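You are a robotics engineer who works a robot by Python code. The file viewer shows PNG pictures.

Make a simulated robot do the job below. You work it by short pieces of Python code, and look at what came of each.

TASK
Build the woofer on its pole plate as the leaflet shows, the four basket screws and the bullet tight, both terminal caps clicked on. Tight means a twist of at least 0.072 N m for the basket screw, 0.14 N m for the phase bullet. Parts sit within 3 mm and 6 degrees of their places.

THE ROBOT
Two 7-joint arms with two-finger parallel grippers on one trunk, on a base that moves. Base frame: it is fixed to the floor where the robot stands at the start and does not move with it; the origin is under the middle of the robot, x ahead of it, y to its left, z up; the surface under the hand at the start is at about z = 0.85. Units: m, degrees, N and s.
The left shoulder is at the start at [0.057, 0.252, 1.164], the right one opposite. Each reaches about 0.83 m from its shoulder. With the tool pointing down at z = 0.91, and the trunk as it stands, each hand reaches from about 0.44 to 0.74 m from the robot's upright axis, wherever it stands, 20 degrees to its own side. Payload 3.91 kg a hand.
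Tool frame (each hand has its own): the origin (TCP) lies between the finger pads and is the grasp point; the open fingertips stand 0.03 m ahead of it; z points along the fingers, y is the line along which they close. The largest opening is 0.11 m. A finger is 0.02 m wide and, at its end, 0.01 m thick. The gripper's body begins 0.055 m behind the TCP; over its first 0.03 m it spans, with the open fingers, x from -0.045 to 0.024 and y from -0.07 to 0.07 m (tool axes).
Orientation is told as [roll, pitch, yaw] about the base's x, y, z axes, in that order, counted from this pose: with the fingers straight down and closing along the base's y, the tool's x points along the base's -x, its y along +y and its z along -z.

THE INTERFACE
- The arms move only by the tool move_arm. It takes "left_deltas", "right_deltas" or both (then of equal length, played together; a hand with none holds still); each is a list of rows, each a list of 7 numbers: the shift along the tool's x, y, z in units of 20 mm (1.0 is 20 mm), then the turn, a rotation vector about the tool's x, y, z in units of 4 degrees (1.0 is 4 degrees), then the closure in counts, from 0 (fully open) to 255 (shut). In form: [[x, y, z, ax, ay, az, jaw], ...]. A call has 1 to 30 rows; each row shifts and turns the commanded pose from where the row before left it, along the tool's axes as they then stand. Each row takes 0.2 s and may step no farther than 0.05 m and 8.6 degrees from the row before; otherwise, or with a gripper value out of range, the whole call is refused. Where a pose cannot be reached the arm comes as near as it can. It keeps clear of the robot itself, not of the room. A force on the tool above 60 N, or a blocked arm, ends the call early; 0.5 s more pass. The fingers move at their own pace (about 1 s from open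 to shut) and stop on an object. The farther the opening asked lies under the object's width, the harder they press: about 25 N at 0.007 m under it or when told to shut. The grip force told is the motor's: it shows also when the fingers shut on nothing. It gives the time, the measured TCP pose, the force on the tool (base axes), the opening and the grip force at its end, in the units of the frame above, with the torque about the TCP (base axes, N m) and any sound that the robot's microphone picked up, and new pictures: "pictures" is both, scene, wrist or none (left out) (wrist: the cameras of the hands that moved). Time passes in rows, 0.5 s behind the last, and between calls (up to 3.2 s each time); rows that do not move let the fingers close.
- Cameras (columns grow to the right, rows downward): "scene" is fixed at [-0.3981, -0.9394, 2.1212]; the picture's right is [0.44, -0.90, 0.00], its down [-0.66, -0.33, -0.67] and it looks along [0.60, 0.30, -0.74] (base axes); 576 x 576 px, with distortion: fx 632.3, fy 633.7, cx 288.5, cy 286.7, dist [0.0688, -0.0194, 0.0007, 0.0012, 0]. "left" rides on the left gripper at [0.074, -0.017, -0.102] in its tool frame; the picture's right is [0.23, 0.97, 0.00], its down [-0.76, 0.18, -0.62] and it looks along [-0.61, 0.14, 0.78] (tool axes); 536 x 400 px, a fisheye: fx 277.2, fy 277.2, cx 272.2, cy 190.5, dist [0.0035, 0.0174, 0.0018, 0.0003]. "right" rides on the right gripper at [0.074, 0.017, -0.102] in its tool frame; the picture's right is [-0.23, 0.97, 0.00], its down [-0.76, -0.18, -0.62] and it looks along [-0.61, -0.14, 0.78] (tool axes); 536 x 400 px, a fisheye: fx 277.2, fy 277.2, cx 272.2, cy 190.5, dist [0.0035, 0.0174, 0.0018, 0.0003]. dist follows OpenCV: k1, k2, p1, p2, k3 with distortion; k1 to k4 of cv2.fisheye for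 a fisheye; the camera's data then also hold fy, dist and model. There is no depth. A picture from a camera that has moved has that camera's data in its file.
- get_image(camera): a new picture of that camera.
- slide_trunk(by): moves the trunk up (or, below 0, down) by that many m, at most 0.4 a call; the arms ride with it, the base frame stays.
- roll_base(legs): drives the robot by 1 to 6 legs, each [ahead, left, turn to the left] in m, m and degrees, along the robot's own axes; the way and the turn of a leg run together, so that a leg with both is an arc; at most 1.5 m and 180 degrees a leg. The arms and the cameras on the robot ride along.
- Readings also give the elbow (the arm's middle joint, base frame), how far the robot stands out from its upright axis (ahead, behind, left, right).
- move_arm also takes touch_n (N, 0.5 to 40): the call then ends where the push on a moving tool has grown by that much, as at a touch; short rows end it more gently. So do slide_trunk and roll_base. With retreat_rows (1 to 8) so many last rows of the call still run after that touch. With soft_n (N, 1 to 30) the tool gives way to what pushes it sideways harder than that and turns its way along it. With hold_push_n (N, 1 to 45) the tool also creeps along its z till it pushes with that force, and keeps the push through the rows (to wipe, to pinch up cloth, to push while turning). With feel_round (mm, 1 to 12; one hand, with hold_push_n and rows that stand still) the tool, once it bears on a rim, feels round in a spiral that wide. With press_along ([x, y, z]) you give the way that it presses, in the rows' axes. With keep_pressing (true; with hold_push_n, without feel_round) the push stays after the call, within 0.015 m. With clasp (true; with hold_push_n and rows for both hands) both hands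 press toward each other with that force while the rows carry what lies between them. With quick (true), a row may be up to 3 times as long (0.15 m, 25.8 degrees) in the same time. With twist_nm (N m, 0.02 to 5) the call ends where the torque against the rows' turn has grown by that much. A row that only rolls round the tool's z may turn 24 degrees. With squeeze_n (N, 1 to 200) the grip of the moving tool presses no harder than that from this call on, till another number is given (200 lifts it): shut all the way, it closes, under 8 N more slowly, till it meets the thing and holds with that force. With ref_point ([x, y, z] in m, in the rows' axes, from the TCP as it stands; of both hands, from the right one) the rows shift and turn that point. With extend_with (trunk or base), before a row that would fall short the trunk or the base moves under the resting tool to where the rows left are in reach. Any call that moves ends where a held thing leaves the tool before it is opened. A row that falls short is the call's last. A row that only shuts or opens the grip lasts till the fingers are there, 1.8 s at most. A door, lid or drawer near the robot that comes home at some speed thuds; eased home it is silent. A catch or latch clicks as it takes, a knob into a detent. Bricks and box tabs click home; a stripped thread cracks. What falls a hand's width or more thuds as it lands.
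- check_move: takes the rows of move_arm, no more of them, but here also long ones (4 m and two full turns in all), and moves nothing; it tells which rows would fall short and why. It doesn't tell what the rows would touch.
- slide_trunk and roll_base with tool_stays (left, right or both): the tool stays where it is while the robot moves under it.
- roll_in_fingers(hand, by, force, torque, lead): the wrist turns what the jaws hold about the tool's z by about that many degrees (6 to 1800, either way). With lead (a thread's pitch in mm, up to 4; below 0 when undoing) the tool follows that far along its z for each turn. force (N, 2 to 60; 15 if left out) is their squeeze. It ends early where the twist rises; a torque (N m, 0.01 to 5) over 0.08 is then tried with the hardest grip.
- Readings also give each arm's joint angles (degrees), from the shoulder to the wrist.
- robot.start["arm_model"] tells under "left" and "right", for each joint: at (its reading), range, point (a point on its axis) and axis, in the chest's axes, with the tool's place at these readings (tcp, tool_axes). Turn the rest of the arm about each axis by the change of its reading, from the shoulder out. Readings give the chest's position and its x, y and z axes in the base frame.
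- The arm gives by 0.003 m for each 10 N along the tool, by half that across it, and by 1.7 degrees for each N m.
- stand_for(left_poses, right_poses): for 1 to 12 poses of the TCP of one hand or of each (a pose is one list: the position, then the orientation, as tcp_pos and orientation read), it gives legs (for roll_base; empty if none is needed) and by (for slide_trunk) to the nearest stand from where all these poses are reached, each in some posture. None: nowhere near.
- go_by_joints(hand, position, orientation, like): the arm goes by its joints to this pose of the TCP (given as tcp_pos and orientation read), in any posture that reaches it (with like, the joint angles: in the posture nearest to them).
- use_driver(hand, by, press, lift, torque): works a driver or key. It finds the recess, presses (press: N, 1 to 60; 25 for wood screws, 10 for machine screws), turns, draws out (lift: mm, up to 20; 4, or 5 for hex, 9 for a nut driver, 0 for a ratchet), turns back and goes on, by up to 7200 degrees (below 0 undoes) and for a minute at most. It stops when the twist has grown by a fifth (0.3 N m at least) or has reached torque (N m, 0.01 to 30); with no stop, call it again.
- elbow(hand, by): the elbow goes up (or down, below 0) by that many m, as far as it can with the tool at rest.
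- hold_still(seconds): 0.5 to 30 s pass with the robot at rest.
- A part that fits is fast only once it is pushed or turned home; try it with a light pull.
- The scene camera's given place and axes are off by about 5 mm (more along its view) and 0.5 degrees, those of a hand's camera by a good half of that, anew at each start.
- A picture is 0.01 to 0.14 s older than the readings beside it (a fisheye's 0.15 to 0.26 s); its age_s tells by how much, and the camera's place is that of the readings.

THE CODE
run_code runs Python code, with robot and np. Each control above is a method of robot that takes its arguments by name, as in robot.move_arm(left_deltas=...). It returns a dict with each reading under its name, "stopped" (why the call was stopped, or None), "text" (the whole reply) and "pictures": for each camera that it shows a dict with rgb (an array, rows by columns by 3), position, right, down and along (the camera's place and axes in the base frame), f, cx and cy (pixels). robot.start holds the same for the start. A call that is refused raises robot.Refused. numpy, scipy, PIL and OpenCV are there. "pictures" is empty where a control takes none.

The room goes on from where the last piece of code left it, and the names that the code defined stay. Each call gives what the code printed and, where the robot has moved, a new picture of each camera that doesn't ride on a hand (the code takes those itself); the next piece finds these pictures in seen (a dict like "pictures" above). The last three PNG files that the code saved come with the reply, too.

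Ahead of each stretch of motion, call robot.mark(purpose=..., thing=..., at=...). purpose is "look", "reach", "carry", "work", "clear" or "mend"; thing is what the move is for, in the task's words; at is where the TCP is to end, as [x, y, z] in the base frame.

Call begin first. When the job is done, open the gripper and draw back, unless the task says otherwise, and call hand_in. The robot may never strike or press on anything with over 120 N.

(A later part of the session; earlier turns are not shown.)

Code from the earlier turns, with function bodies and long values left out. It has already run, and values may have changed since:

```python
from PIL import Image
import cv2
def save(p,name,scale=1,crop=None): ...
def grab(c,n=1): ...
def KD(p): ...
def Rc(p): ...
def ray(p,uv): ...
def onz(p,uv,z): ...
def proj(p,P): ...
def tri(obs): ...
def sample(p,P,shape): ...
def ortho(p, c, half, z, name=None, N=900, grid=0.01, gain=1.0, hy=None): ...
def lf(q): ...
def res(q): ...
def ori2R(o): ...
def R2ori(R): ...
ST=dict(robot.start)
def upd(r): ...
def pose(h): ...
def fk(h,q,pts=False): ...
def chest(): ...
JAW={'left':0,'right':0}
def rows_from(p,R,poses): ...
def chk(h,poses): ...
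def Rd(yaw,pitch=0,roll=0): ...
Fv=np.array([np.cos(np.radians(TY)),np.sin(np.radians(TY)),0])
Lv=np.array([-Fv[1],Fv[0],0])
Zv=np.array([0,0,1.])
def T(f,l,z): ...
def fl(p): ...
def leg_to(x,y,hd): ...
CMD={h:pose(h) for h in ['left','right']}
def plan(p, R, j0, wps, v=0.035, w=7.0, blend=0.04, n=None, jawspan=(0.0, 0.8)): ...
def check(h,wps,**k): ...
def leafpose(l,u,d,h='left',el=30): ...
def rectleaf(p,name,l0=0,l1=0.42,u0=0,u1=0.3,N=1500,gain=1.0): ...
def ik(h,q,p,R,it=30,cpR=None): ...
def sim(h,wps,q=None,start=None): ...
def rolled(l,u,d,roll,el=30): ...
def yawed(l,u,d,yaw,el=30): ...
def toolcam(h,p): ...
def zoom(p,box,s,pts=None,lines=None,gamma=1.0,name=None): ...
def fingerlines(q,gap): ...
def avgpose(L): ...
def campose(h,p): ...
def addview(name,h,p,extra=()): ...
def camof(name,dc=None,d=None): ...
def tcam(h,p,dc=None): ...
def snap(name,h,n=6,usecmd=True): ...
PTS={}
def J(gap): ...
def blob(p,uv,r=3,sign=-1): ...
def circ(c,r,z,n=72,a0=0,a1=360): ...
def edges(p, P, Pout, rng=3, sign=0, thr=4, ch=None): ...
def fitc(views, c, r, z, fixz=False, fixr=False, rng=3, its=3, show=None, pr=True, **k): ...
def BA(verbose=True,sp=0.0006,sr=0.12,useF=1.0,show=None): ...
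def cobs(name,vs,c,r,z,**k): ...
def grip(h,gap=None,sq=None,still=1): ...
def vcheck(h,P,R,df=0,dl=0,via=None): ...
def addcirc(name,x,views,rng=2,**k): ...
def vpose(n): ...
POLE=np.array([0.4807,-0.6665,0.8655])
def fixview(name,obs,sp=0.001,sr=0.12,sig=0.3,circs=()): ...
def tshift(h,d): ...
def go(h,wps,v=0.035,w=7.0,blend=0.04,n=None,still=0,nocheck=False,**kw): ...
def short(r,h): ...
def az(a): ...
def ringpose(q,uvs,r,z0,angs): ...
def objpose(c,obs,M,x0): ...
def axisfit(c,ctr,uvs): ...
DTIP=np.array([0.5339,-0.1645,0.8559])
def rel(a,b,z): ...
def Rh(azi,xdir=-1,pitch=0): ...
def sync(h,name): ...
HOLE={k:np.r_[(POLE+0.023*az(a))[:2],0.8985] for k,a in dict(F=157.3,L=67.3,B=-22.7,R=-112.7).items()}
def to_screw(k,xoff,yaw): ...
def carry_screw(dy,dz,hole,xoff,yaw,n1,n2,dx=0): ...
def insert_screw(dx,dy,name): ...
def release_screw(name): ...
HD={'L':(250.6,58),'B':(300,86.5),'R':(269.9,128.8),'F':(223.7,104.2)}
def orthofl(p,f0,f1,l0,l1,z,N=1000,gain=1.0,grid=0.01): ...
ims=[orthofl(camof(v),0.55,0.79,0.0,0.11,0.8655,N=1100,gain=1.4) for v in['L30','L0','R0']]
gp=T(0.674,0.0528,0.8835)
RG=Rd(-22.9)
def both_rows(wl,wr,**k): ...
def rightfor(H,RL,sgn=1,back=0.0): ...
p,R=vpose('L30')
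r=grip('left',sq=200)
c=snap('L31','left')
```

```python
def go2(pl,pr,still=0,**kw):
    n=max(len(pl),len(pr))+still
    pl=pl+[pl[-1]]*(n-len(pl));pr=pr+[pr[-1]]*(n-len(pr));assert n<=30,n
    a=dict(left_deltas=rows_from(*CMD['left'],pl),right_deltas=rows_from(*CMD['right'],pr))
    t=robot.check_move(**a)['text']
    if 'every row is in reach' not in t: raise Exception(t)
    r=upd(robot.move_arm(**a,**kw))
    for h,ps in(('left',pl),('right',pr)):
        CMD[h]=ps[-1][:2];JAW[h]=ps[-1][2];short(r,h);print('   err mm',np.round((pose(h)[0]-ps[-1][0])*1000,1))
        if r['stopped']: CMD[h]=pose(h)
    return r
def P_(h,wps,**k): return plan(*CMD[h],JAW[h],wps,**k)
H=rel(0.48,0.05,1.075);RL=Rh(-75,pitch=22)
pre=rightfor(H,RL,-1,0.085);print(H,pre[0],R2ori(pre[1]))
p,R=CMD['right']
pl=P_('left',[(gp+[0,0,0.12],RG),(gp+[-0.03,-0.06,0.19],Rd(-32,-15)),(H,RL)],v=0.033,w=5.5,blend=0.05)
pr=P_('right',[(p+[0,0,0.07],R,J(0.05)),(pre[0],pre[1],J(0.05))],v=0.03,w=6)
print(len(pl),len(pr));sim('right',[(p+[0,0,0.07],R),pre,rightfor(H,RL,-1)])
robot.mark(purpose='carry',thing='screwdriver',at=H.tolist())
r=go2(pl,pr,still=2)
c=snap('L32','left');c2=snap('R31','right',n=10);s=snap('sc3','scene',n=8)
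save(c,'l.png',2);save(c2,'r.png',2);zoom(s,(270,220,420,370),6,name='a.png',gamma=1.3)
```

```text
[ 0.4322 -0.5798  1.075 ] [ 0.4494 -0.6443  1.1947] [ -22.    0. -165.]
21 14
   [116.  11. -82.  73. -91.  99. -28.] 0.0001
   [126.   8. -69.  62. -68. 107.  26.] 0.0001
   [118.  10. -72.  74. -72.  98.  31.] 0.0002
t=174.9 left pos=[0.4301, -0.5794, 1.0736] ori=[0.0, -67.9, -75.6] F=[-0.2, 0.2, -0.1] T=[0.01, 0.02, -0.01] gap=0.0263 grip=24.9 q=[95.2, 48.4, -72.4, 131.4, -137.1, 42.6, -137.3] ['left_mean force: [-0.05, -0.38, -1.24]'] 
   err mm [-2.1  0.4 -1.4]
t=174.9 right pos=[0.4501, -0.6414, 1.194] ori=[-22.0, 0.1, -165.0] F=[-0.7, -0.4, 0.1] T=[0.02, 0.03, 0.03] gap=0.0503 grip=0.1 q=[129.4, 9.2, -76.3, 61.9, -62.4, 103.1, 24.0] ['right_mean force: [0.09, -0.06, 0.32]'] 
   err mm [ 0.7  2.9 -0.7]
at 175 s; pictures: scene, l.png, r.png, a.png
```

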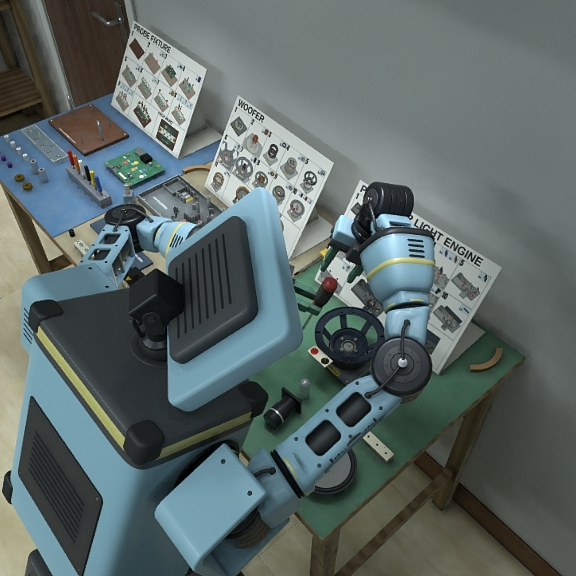

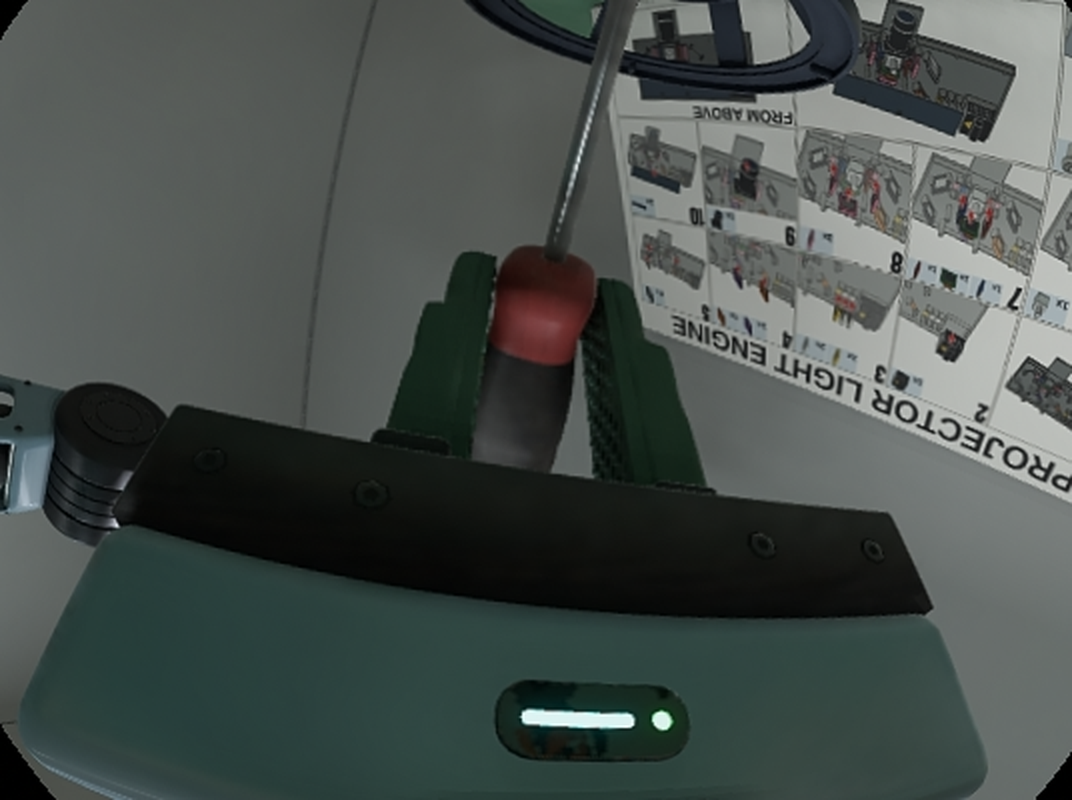

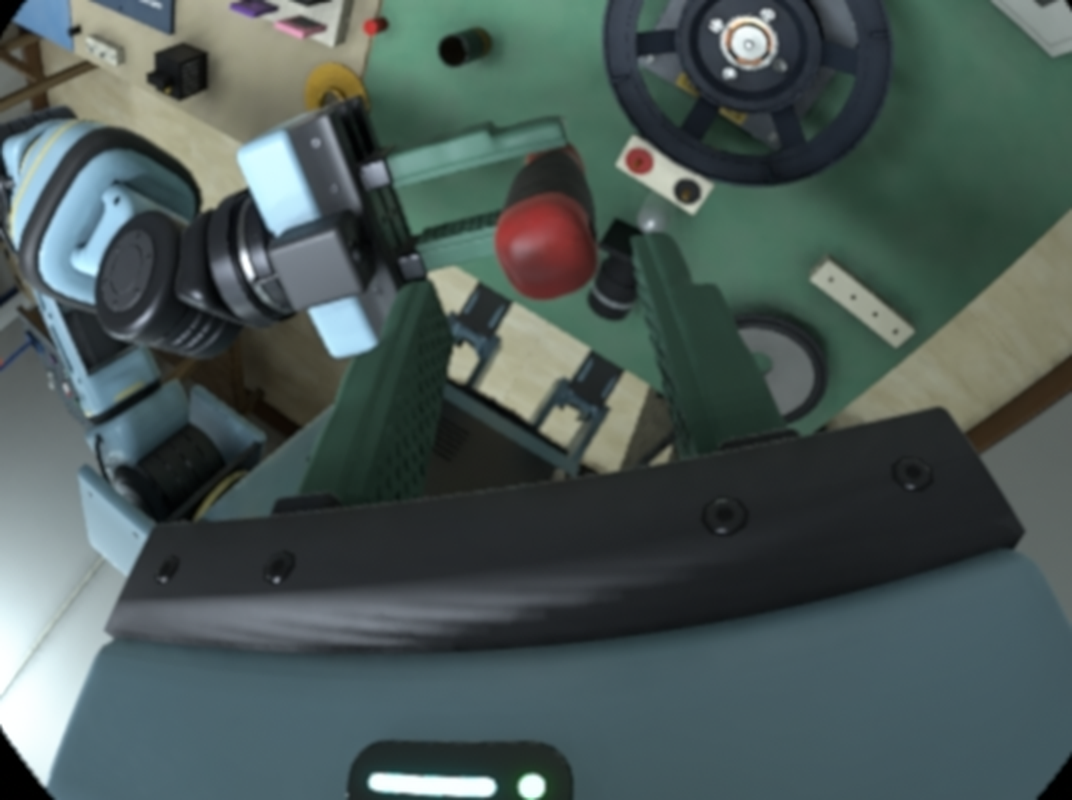

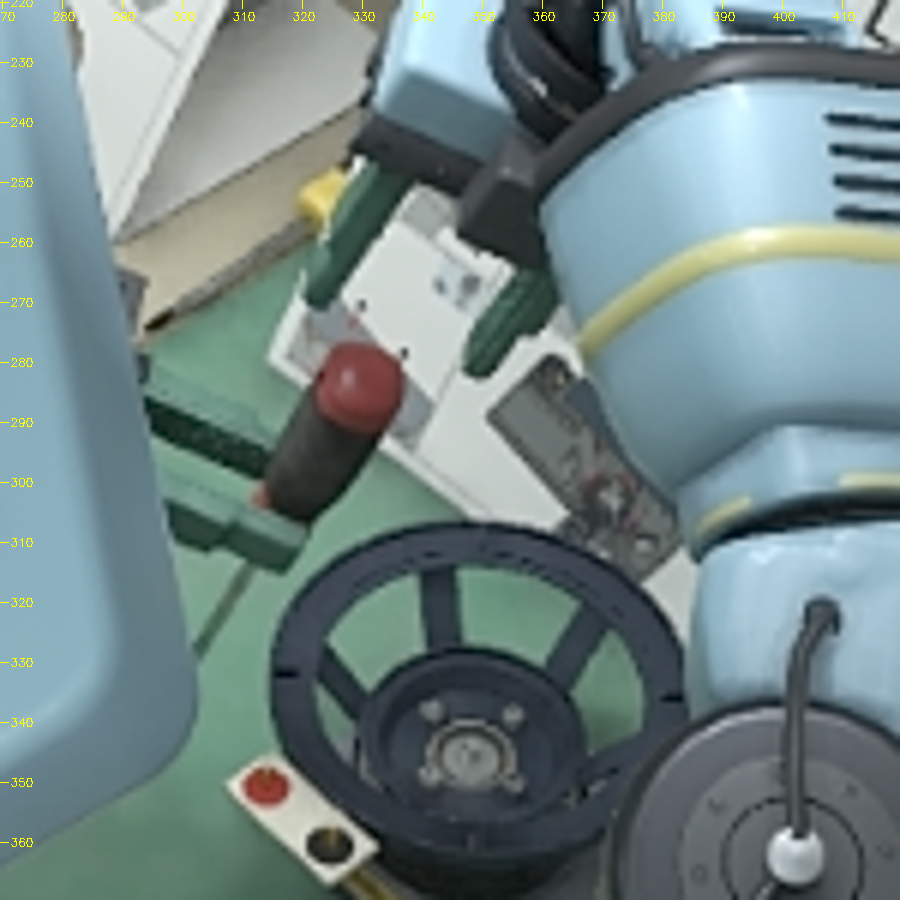

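```python
import inspect
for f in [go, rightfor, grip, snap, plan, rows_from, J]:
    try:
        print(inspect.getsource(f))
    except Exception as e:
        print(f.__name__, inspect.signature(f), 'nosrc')
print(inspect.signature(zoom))
save(camof('R31'),'a.png',2); save(camof('L32'),'b.png',2); save(camof('sc3'),'c.png',1.8)
```

```text
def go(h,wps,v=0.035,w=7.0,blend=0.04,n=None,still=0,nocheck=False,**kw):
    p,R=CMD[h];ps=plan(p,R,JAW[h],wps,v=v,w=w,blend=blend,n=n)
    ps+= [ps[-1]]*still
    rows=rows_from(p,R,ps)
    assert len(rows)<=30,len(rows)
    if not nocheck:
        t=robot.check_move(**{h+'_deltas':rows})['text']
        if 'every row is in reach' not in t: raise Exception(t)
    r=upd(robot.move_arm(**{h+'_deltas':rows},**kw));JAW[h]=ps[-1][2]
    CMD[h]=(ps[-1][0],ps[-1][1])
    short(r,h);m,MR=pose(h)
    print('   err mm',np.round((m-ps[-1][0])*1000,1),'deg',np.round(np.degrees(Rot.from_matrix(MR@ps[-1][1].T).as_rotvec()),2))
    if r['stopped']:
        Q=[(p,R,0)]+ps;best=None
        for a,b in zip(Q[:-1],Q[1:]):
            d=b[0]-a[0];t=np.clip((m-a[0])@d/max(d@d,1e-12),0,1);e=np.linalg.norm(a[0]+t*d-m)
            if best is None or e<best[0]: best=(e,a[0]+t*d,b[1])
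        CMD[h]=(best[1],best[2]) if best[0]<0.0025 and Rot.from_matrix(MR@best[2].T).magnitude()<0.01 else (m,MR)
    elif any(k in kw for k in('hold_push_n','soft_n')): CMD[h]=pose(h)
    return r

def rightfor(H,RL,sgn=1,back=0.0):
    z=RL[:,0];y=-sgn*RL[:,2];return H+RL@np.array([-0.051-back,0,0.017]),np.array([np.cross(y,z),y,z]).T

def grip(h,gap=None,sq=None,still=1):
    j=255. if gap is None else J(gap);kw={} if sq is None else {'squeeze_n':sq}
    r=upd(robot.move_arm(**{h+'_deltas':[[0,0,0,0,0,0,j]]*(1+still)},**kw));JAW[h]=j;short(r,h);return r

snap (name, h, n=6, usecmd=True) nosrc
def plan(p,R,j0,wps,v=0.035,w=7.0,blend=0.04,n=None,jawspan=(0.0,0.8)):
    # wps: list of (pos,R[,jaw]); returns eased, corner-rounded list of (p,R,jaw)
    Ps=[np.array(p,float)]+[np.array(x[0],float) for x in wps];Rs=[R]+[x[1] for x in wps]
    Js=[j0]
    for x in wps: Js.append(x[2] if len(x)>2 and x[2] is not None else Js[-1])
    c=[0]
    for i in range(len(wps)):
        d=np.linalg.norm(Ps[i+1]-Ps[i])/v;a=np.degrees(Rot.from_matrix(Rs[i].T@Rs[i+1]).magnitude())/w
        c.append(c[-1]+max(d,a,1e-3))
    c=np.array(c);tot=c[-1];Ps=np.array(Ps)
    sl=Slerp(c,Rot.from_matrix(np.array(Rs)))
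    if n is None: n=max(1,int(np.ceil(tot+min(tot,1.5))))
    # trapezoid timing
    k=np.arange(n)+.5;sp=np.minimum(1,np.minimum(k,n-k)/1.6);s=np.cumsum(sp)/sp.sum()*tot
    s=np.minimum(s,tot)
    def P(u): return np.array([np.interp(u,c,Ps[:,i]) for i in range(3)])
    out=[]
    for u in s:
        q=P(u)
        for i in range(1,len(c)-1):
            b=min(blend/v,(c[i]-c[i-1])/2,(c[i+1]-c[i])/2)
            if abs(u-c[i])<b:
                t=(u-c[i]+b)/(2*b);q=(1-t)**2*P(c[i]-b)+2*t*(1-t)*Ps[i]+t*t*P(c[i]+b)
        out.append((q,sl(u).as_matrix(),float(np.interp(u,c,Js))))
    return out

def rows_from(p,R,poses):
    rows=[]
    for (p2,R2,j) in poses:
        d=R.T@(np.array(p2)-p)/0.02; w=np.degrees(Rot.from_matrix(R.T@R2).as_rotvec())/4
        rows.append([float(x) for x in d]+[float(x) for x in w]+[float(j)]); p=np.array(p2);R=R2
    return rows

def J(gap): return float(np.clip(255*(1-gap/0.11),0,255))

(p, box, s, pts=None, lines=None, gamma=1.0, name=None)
at 175 s; pictures: a.png, b.png, c.png
```

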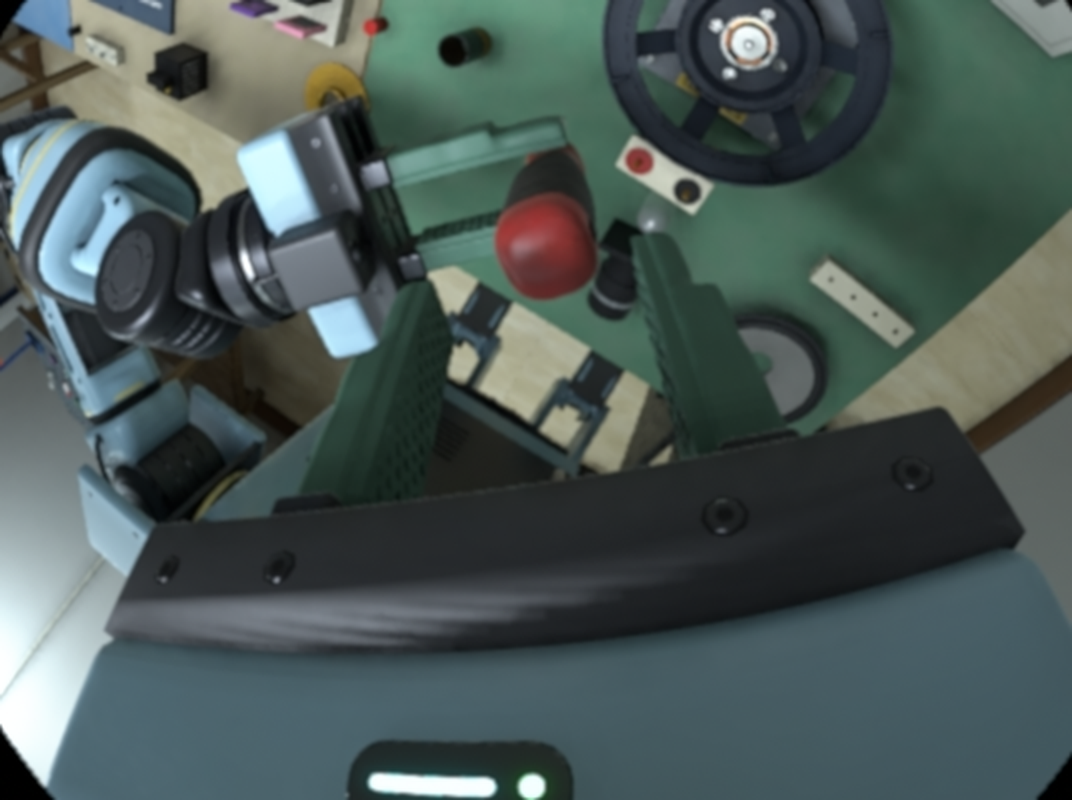

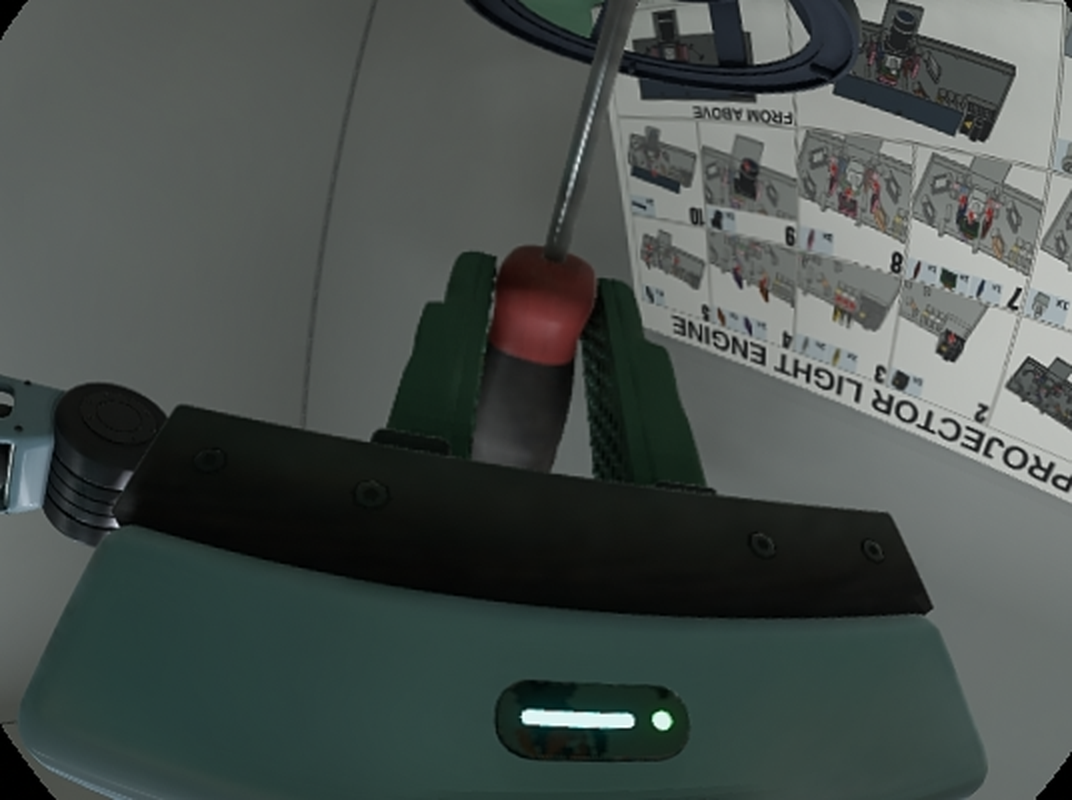

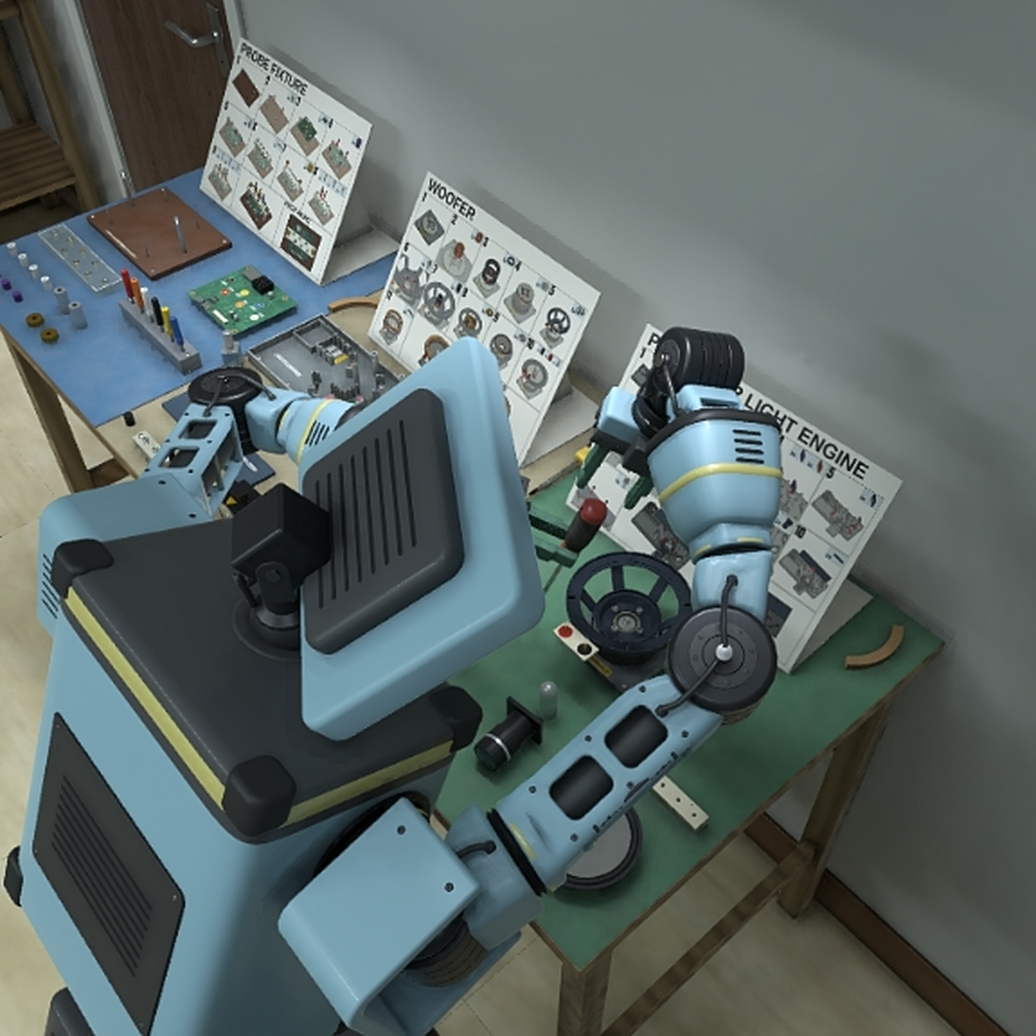

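```python
Hh,RLh=CMD['left']
def drv(x,dz=0.017,dy=0): return Hh+RLh@np.array([x,dy,dz])
pts=[drv(x) for x in(-0.089,-0.075,-0.05,0,0.018,0.07,0.118)]
a=zoom(camof('R31'),(220,50,340,170),7,pts=pts,name='a.png')
b=zoom(camof('sc3'),(280,260,360,340),11,pts=pts,name='b.png',gamma=1.4)
c=zoom(camof('L32'),(200,0,360,250),4,pts=pts,name='c.png',gamma=1.4)
```

```text
at 175 s; pictures: a.png, b.png, c.png
```

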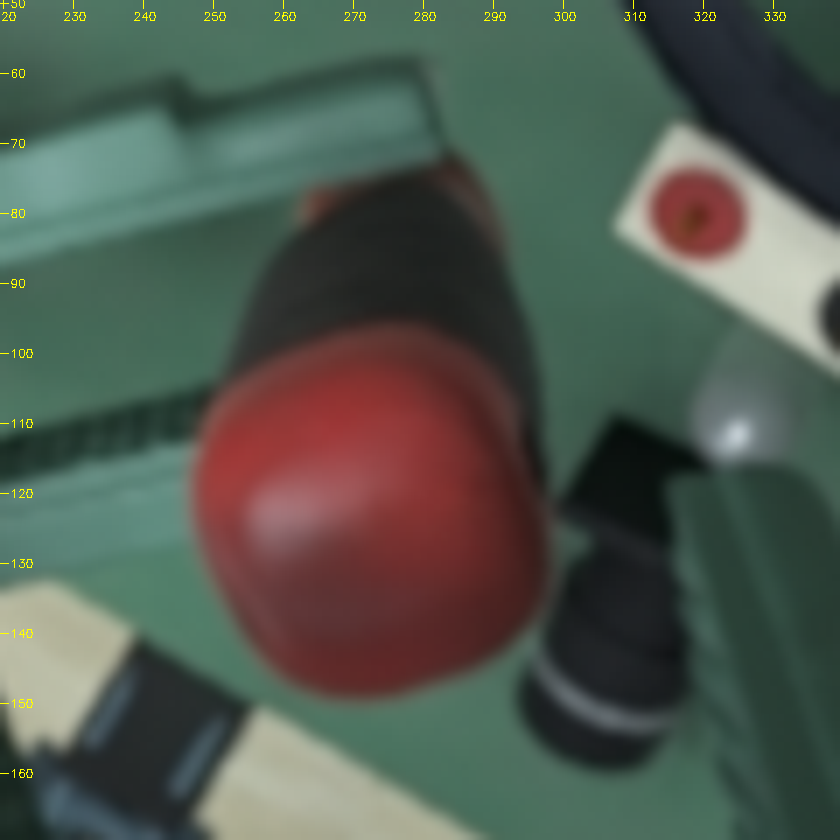

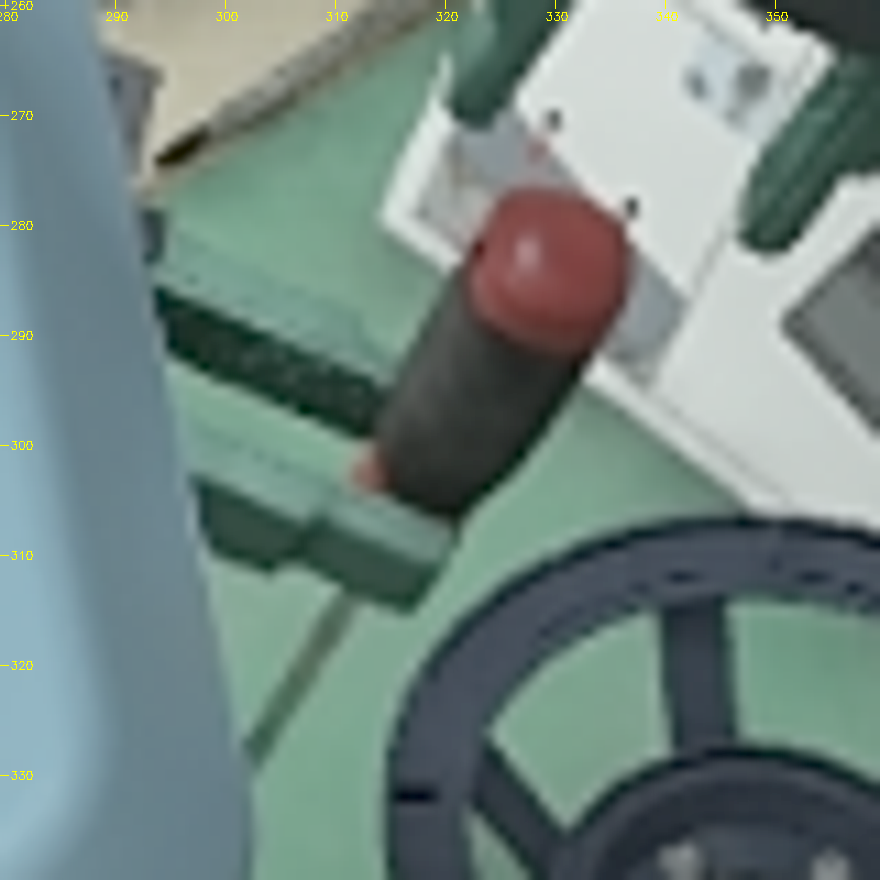

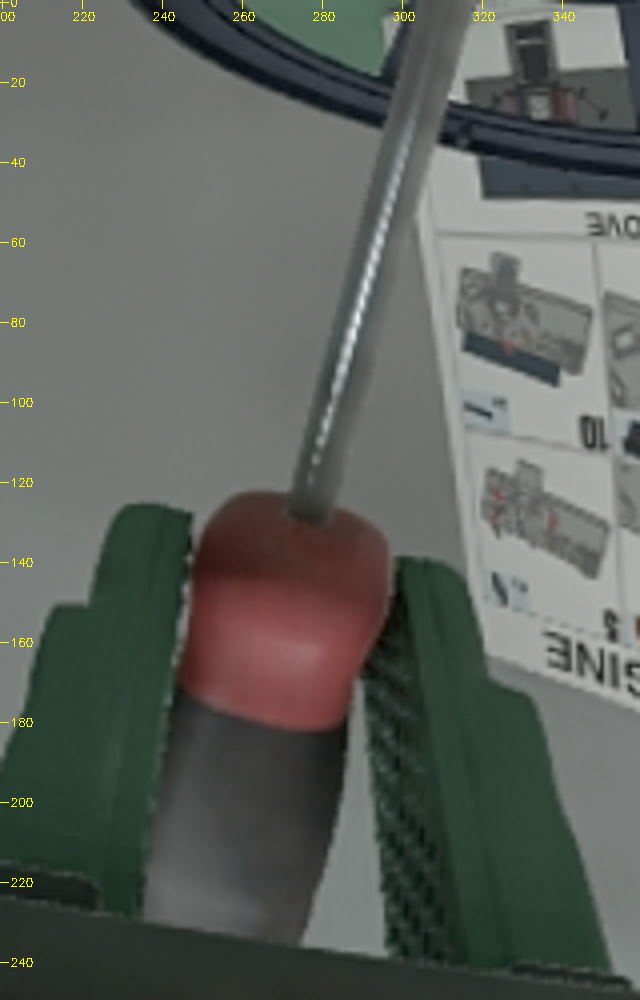

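```python
cR,cL,cS=camof('R31'),camof('L32'),camof('sc3')
E,res=tri([(cR,(272.7,123)),(cS,(329.5,284))]);print(E,res,'in left cmd frame',RLh.T@(E-Hh))
def plane(c,a,b):
    n=np.cross(ray(c,a)[0],ray(c,b)[0]);n/=np.linalg.norm(n);return n,n@np.array(c['position'])
n1,d1=plane(cL,(311,0),(277,127));n2,d2=plane(cS,(311.5,314),(302.5,329));n3,d3=plane(cS,(329.5,284),(302.5,329))
print('planes in left frame',RLh.T@n1,RLh.T@n3, 'E off plane1',n1@E-d1,'plane2',n2@E-d2)
ax=np.cross(n1,n3);ax/=np.linalg.norm(ax);ax*=np.sign(ax@RLh[:,0]);print('axis',ax,RLh.T@ax)
pts=np.array([drv(x) for x in(-0.089,-0.075,-0.05,0,0.018,0.07,0.118)])
for c in(cR,cS,cL):print(np.round(proj(c,pts),1).tolist())
pR,RR=CMD['right'];print('E in right frame',RR.T@(E-pR))
print(vpose('R31'),vpose('L32'))
```

```text
[ 0.4407 -0.6225  1.1351] [array([0.8, 0. ]), array([-0.2, -0.1])] in left cmd frame [-0.072  -0.0029  0.0178]
planes in left frame [-0.0053 -0.9925  0.1225] [ 0.0618  0.2388 -0.9691] E off plane1 0.0012608704487707956 plane2 0.0005614208385967545
axis [-0.0788  0.3042 -0.9493] [0.9979 0.0026 0.0643]
[[271.3, 131.3], [271.3, 121.3], [271.4, 106.5], [271.5, 85.6], [271.5, 80.0], [271.6, 67.2], [271.6, 58.6]]
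[[332.6, 278.1], [329.8, 281.9], [324.9, 288.6], [315.5, 301.6], [312.3, 306.1], [303.3, 318.6], [295.3, 329.5]]
[[244.5, 263.7], [247.6, 252.1], [254.1, 228.0], [272.0, 162.2], [280.3, 131.7], [310.1, 25.5], [340.7, -80.9]]
E in right frame [-0.0029  0.0008  0.064 ]
(array([ 0.4497, -0.6429,  1.1947]), array([[ 0.9661,  0.2397, -0.0962],
       [ 0.2582, -0.8956,  0.3623],
       [ 0.0007, -0.3749, -0.9271]])) (array([ 0.4307, -0.5797,  1.0743]), array([[-0.0951,  0.9673,  0.2353],
       [ 0.3641,  0.2538, -0.8961],
       [-0.9265,  0.0005, -0.3763]]))
at 175 s; pictures: none, as the robot has not moved
```

```python
yv=RLh[:,2]-ax*(ax@RLh[:,2]);yv/=np.linalg.norm(yv)
RRg=np.array([np.cross(yv,ax),yv,ax]).T
pRg=E+0.021*ax
print(pRg,R2ori(RRg))
robot.mark(purpose='reach',thing='screwdriver',at=[float(x) for x in pRg])
r=go('right',[(pRg-0.06*ax,RRg),(pRg,RRg)],v=0.02,still=2)
snap('R32','right');snap('sc4','scene')
save(camof('R32'),'a.png',2)
zoom(camof('sc4'),(280,260,360,340),11,name='b.png',gamma=1.4);
```

```text
[ 0.439  -0.6161  1.1151] [ -18.3136    0.1405 -165.0568]
t=176.6 right pos=[0.4395, -0.6144, 1.1153] ori=[-18.3, 0.0, -164.9] F=[0.1, 0.6, -0.6] T=[0.01, -0.03, 0.0] gap=0.0503 grip=0.1 q=[123.4, 11.0, -80.2, 75.1, -67.9, 94.5, 30.0] ['right_mean force: [-0.22, 0.38, 0.06]'] 
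   err mm [0.5 1.7 0.2] deg [-0.05  0.13  0.16]
at 177 s; pictures: scene, a.png, b.png
```

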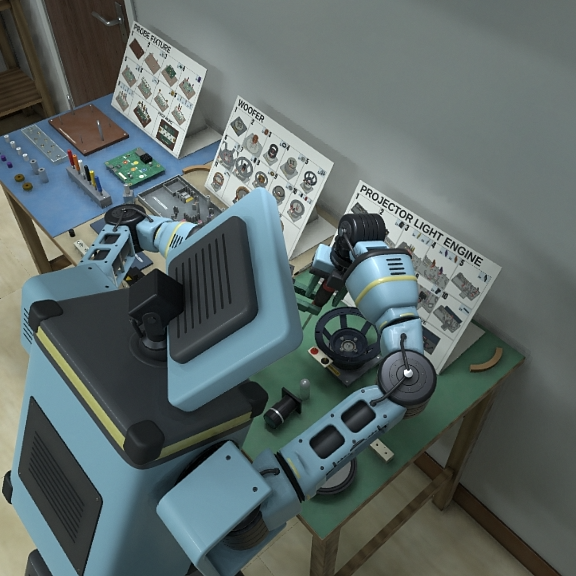

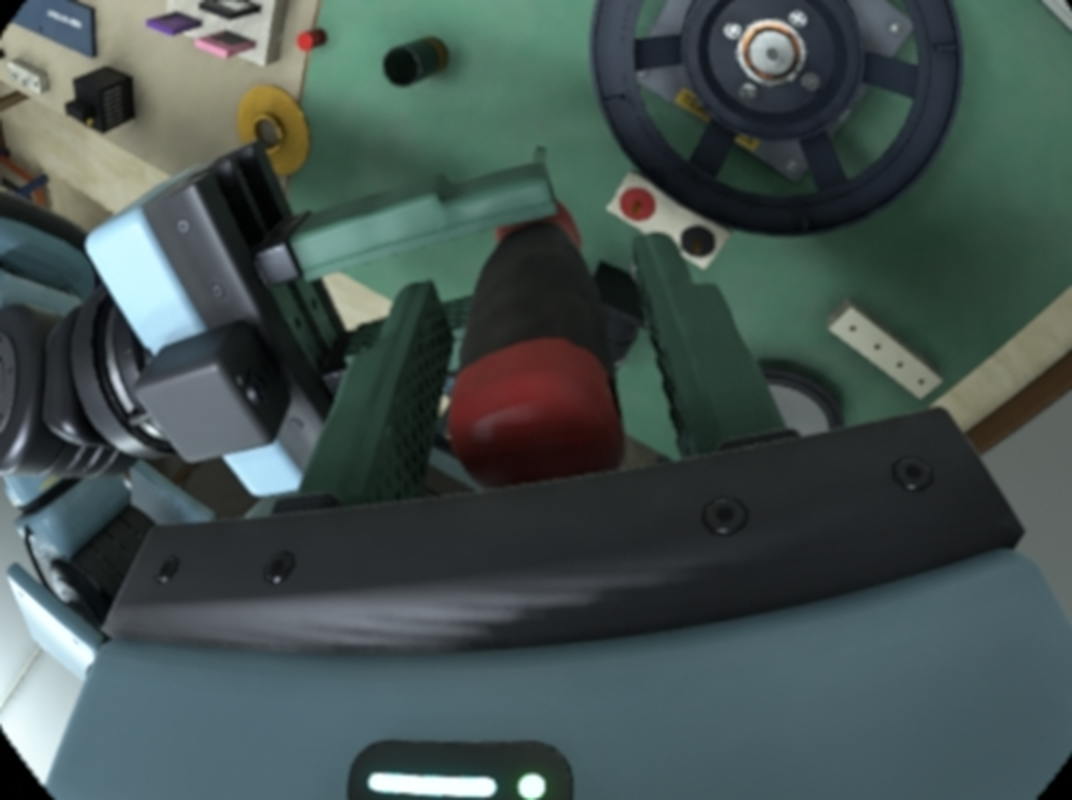

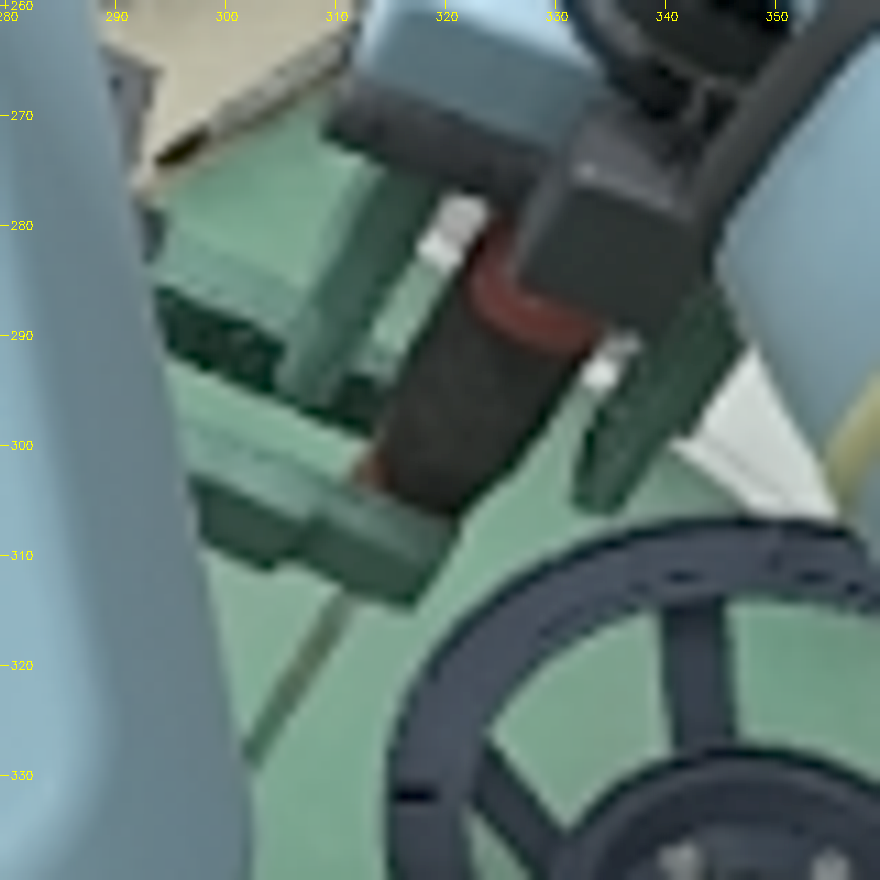

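```python
c=camof('R32');pR,RR=vpose('R32')
ax_pts=np.array([pR+RR@np.array([0,0,z]) for z in(-0.021,0,0.05,0.1,0.169)])
print(np.round(proj(c,ax_pts),1))
print(np.round(proj(c,np.array([pR+RR@np.array([dx,0,0.169]) for dx in(-0.003,0.003)])),1))
zoom(c,(210,60,330,250),5,pts=proj(c,ax_pts),name='a.png',gamma=1.3);
```

```text
[[267.7 212.9]
 [268.3 179.2]
 [269.1 128.1]
 [269.7  99. ]
 [270.2  75.2]]
[[270.9  78.1]
 [269.4  72.3]]
at 177 s; pictures: a.png
```

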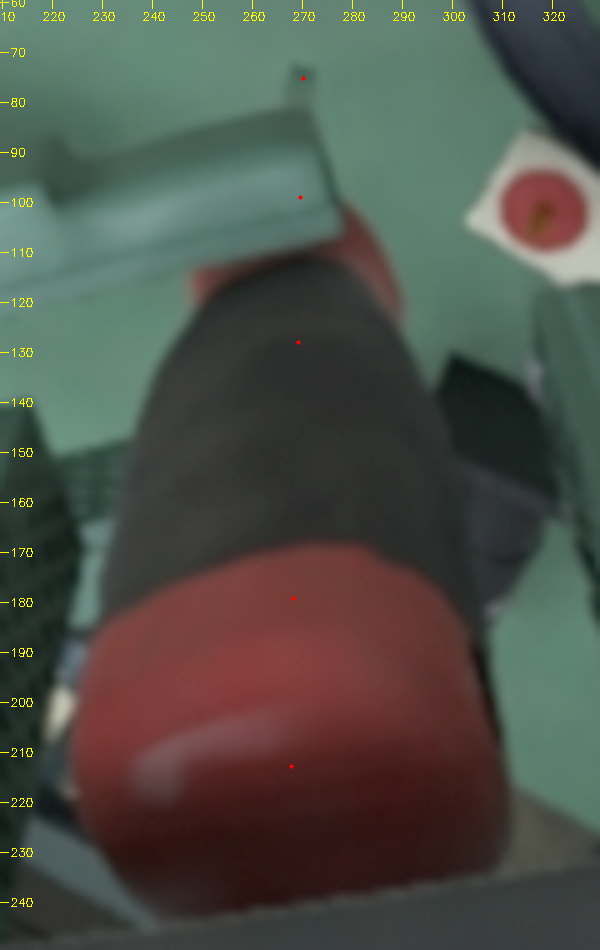

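```python
robot.mark(purpose='reach',thing='screwdriver',at=[float(x) for x in pRg])
r=grip('right',sq=200,still=1)
print(ST['left_force'],ST['left_finger_gap'])
HANDOVER=dict(left=CMD['left'],right=CMD['right'])
pw=Hh-0.12*RLh[:,2]
robot.mark(purpose='clear',thing='screwdriver',at=[float(x) for x in pw])
r=grip('left',gap=0.045,still=0)
r=go('left',[(pw,RLh)],v=0.03,still=1)
short(r,'right')
snap('R33','right');snap('L33','left');snap('sc5','scene')
save(camof('R33'),'a.png',2);save(camof('L33'),'b.png',2)
print(HOLE)
```

```text
t=177.6 right pos=[0.4396, -0.6148, 1.115] ori=[-18.3, 0.0, -164.9] F=[0.1, -1.6, 0.9] T=[0.01, 0.01, -0.02] gap=0.0286 grip=24.5 q=[123.3, 11.0, -80.2, 75.1, -67.9, 94.5, 30.0] ['right_mean force: [0.02, 0.27, -0.17]'] 
[-0.2, 0.3, 0.1] 0.0263
t=178.2 left pos=[0.4311, -0.5781, 1.0747] ori=[-0.1, -67.8, -74.9] F=[0.0, 0.2, 0.2] T=[0.02, -0.02, 0.03] gap=0.0449 grip=0.2 q=[95.1, 48.2, -72.2, 131.6, -137.8, 43.3, -136.6] ['left_mean force: [-0.11, -0.02, -0.49]'] 
Traceback (most recent call last):
  File "code101", line 9, in <module>
    r=go('left',[(pw,RLh)],v=0.03,still=1)
  File "code38", line 9, in go
    if 'every row is in reach' not in t: raise Exception(t)
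                                         ^^^^^^^^^^^^^^^^^^
Exception: left hand would fall short: row 5, 6 (row 5: joint 4 at its end (1 is at the shoulder); short by 0.01 m and 0.0 degrees; the last pose is in reach with the trunk moved by 0.05 m; with extend_with the robot looks for a place from which the rows are in reach)
at 178 s; pictures: scene
```

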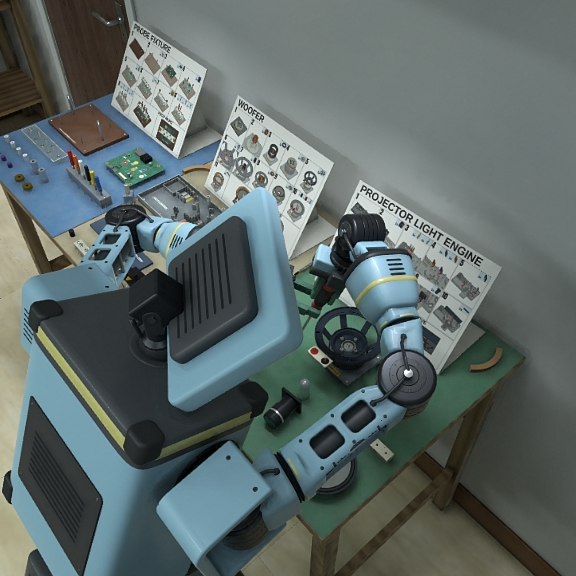

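```python
w1=Hh-0.045*RLh[:,2]
pw=Hh-0.115*RLh[:,2]+0.045*Fv-0.01*Zv
t=check('left',[(w1,RLh),(pw,RLh)],v=0.03)
if 'every row' in t:
    robot.mark(purpose='clear',thing='screwdriver',at=[float(x) for x in pw])
    r=go('left',[(w1,RLh),(pw,RLh)],v=0.03,still=1,blend=0.02)
    short(r,'right')
    snap('R33','right');snap('L33','left');snap('sc5','scene')
    save(camof('R33'),'a.png',2);save(camof('L33'),'b.png',2)
print(HOLE)
```

```text
left 5 every row is in reach
t=179.6 left pos=[0.4439, -0.4928, 1.1078] ori=[0.0, -67.8, -75.0] F=[0.3, 0.4, -0.1] T=[-0.02, 0.04, -0.01] gap=0.0449 grip=0.1 q=[101.1, 66.6, -72.2, 136.7, -118.5, 34.3, -148.5]  
   err mm [-2.2  1.4 -0.3] deg [0.19 0.05 0.  ]
t=179.6 right pos=[0.4387, -0.6138, 1.1142] ori=[-18.3, 0.1, -164.9] F=[-0.9, 0.5, 0.3] T=[-0.03, -0.01, 0.01] gap=0.0286 grip=24.9 q=[123.1, 11.0, -80.3, 75.1, -68.0, 94.3, 29.9]  
{'F': array([ 0.4597, -0.6569,  0.8985]), 'L': array([ 0.4898, -0.6446,  0.8985]), 'B': array([ 0.5022, -0.6746,  0.8985]), 'R': array([ 0.4721, -0.687 ,  0.8985])}
at 180 s; pictures: scene, a.png, b.png
```

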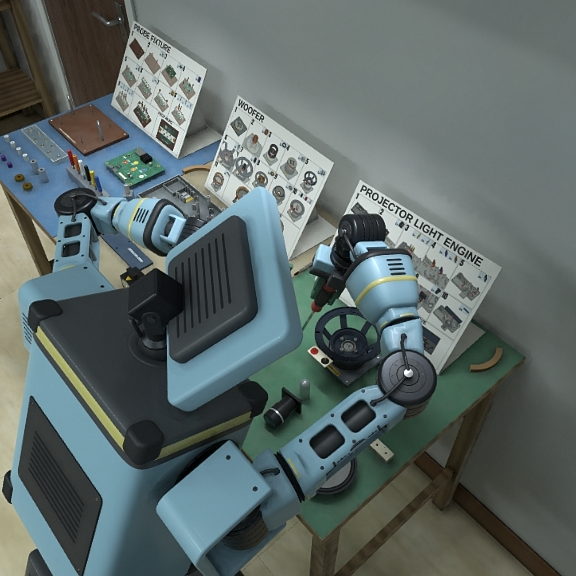

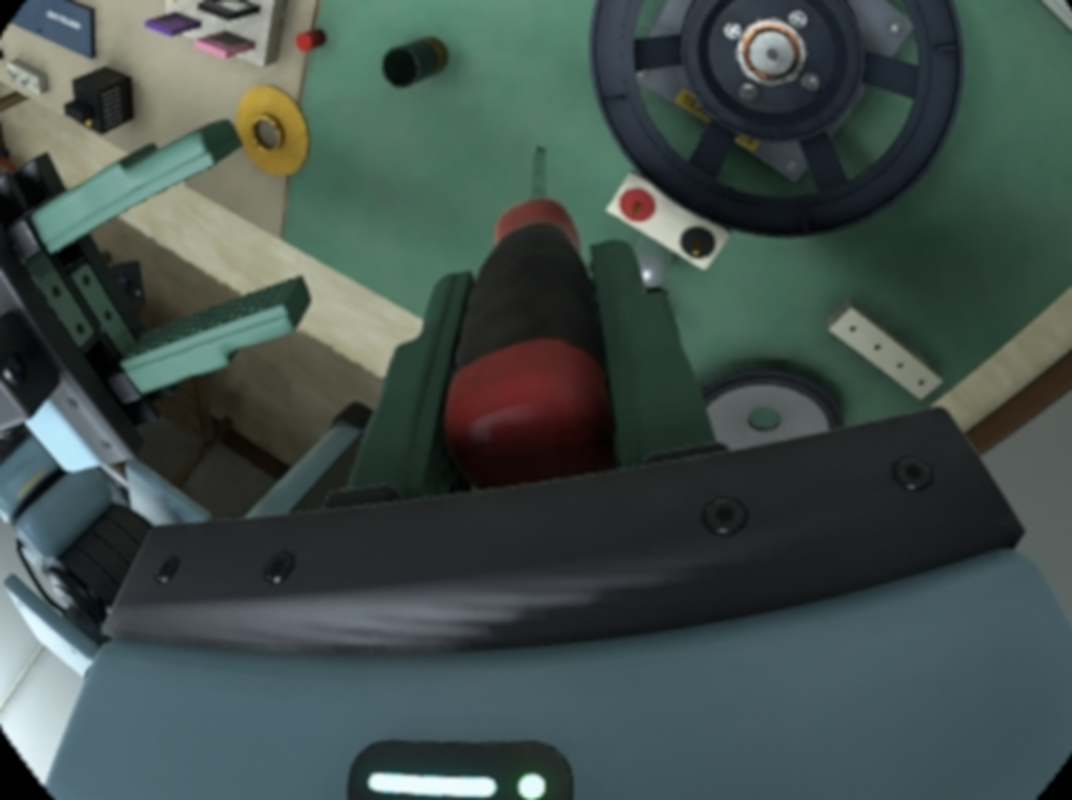

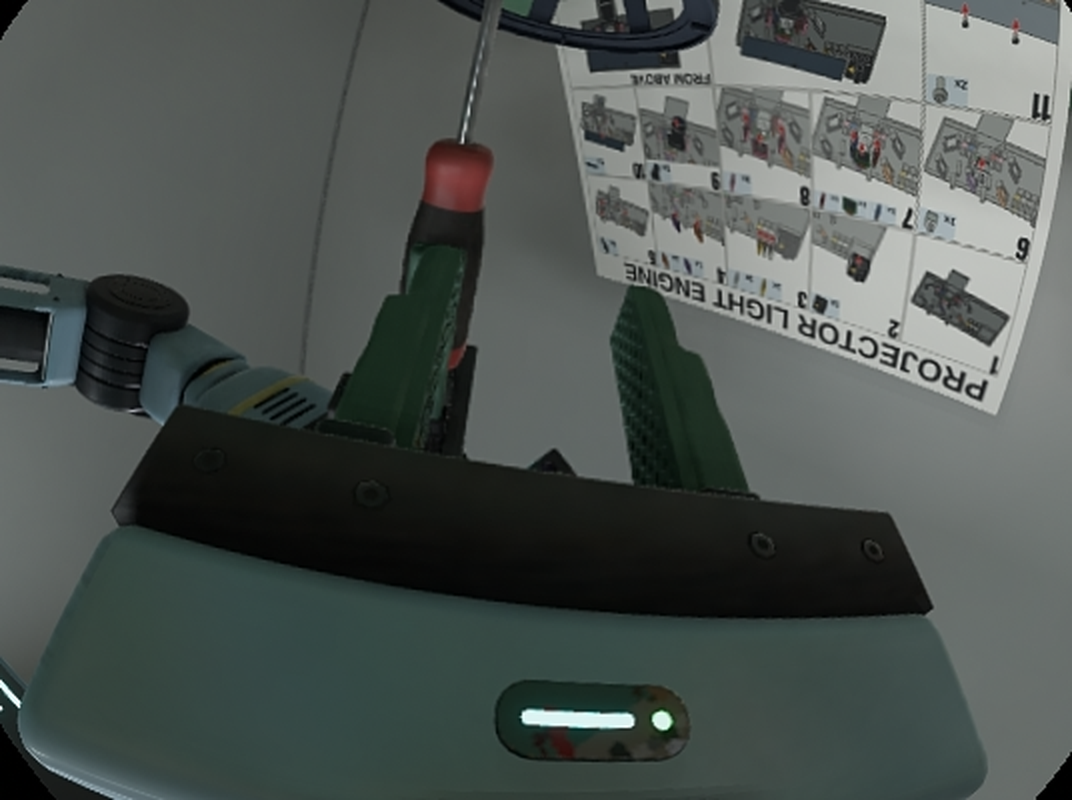

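```python
cR,cL,cS=camof('R33'),camof('L33'),camof('sc5')
pR,RR=vpose('R33')
zoom(cR,(255,60,285,110),18,name='a.png',gamma=1.3)
zoom(cS,(285,295,335,345),18,name='b.png',gamma=1.3)
n1,d1=plane(cL,(247,0),(233,70))
o=np.array(cR['position']);d=ray(cR,(270.1,73.3))[0]
s=(d1-n1@o)/(n1@d);print('tip by left plane',RR.T@(o+s*d-pR))
for z in(0.165,0.169,0.173):
    s=(z-RR[:,2]@(o-pR))/(RR[:,2]@d);print(z,RR.T@(o+s*d-pR))
print('left plane x at z', [(z,round(float((d1-n1@(pR+RR[:,2]*z))/(n1@RR[:,0])),4)) for z in(0.07,0.1,0.14,0.169)])
RV=Rd(-165)
tipo=np.array([0.001,0,0.169])
def overtip(P,R=None): 
    R=RV if R is None else R
    return np.array(P)-R@tipo,R
wps=[overtip(np.r_[HOLE['F'][:2]+0.045*az(110)[:2],0.985],Rd(-165,0,-7)),overtip(np.r_[HOLE['F'][:2],0.97]),overtip(np.r_[HOLE['F'][:2],0.925])]
check('right',wps);sim('right',wps)
```

```text
tip by left plane [0.003  0.0007 0.1648]
0.165 [0.0029 0.0006 0.165 ]
0.169 [0.0019 0.0004 0.169 ]
0.173 [0.0009 0.0001 0.173 ]
left plane x at z [(0.07, 0.004), (0.1, 0.0037), (0.14, 0.0033), (0.169, 0.003)]
right 6 every row is in reach
   [130.   8. -83.  70. -71. 101.  28.] 0.0001
   [131.   8. -86.  70. -76. 101.  26.] 0.0
   [127.   9. -88.  74. -79.  97.  28.] 0.0001
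at 180 s; pictures: scene, a.png, b.png
```

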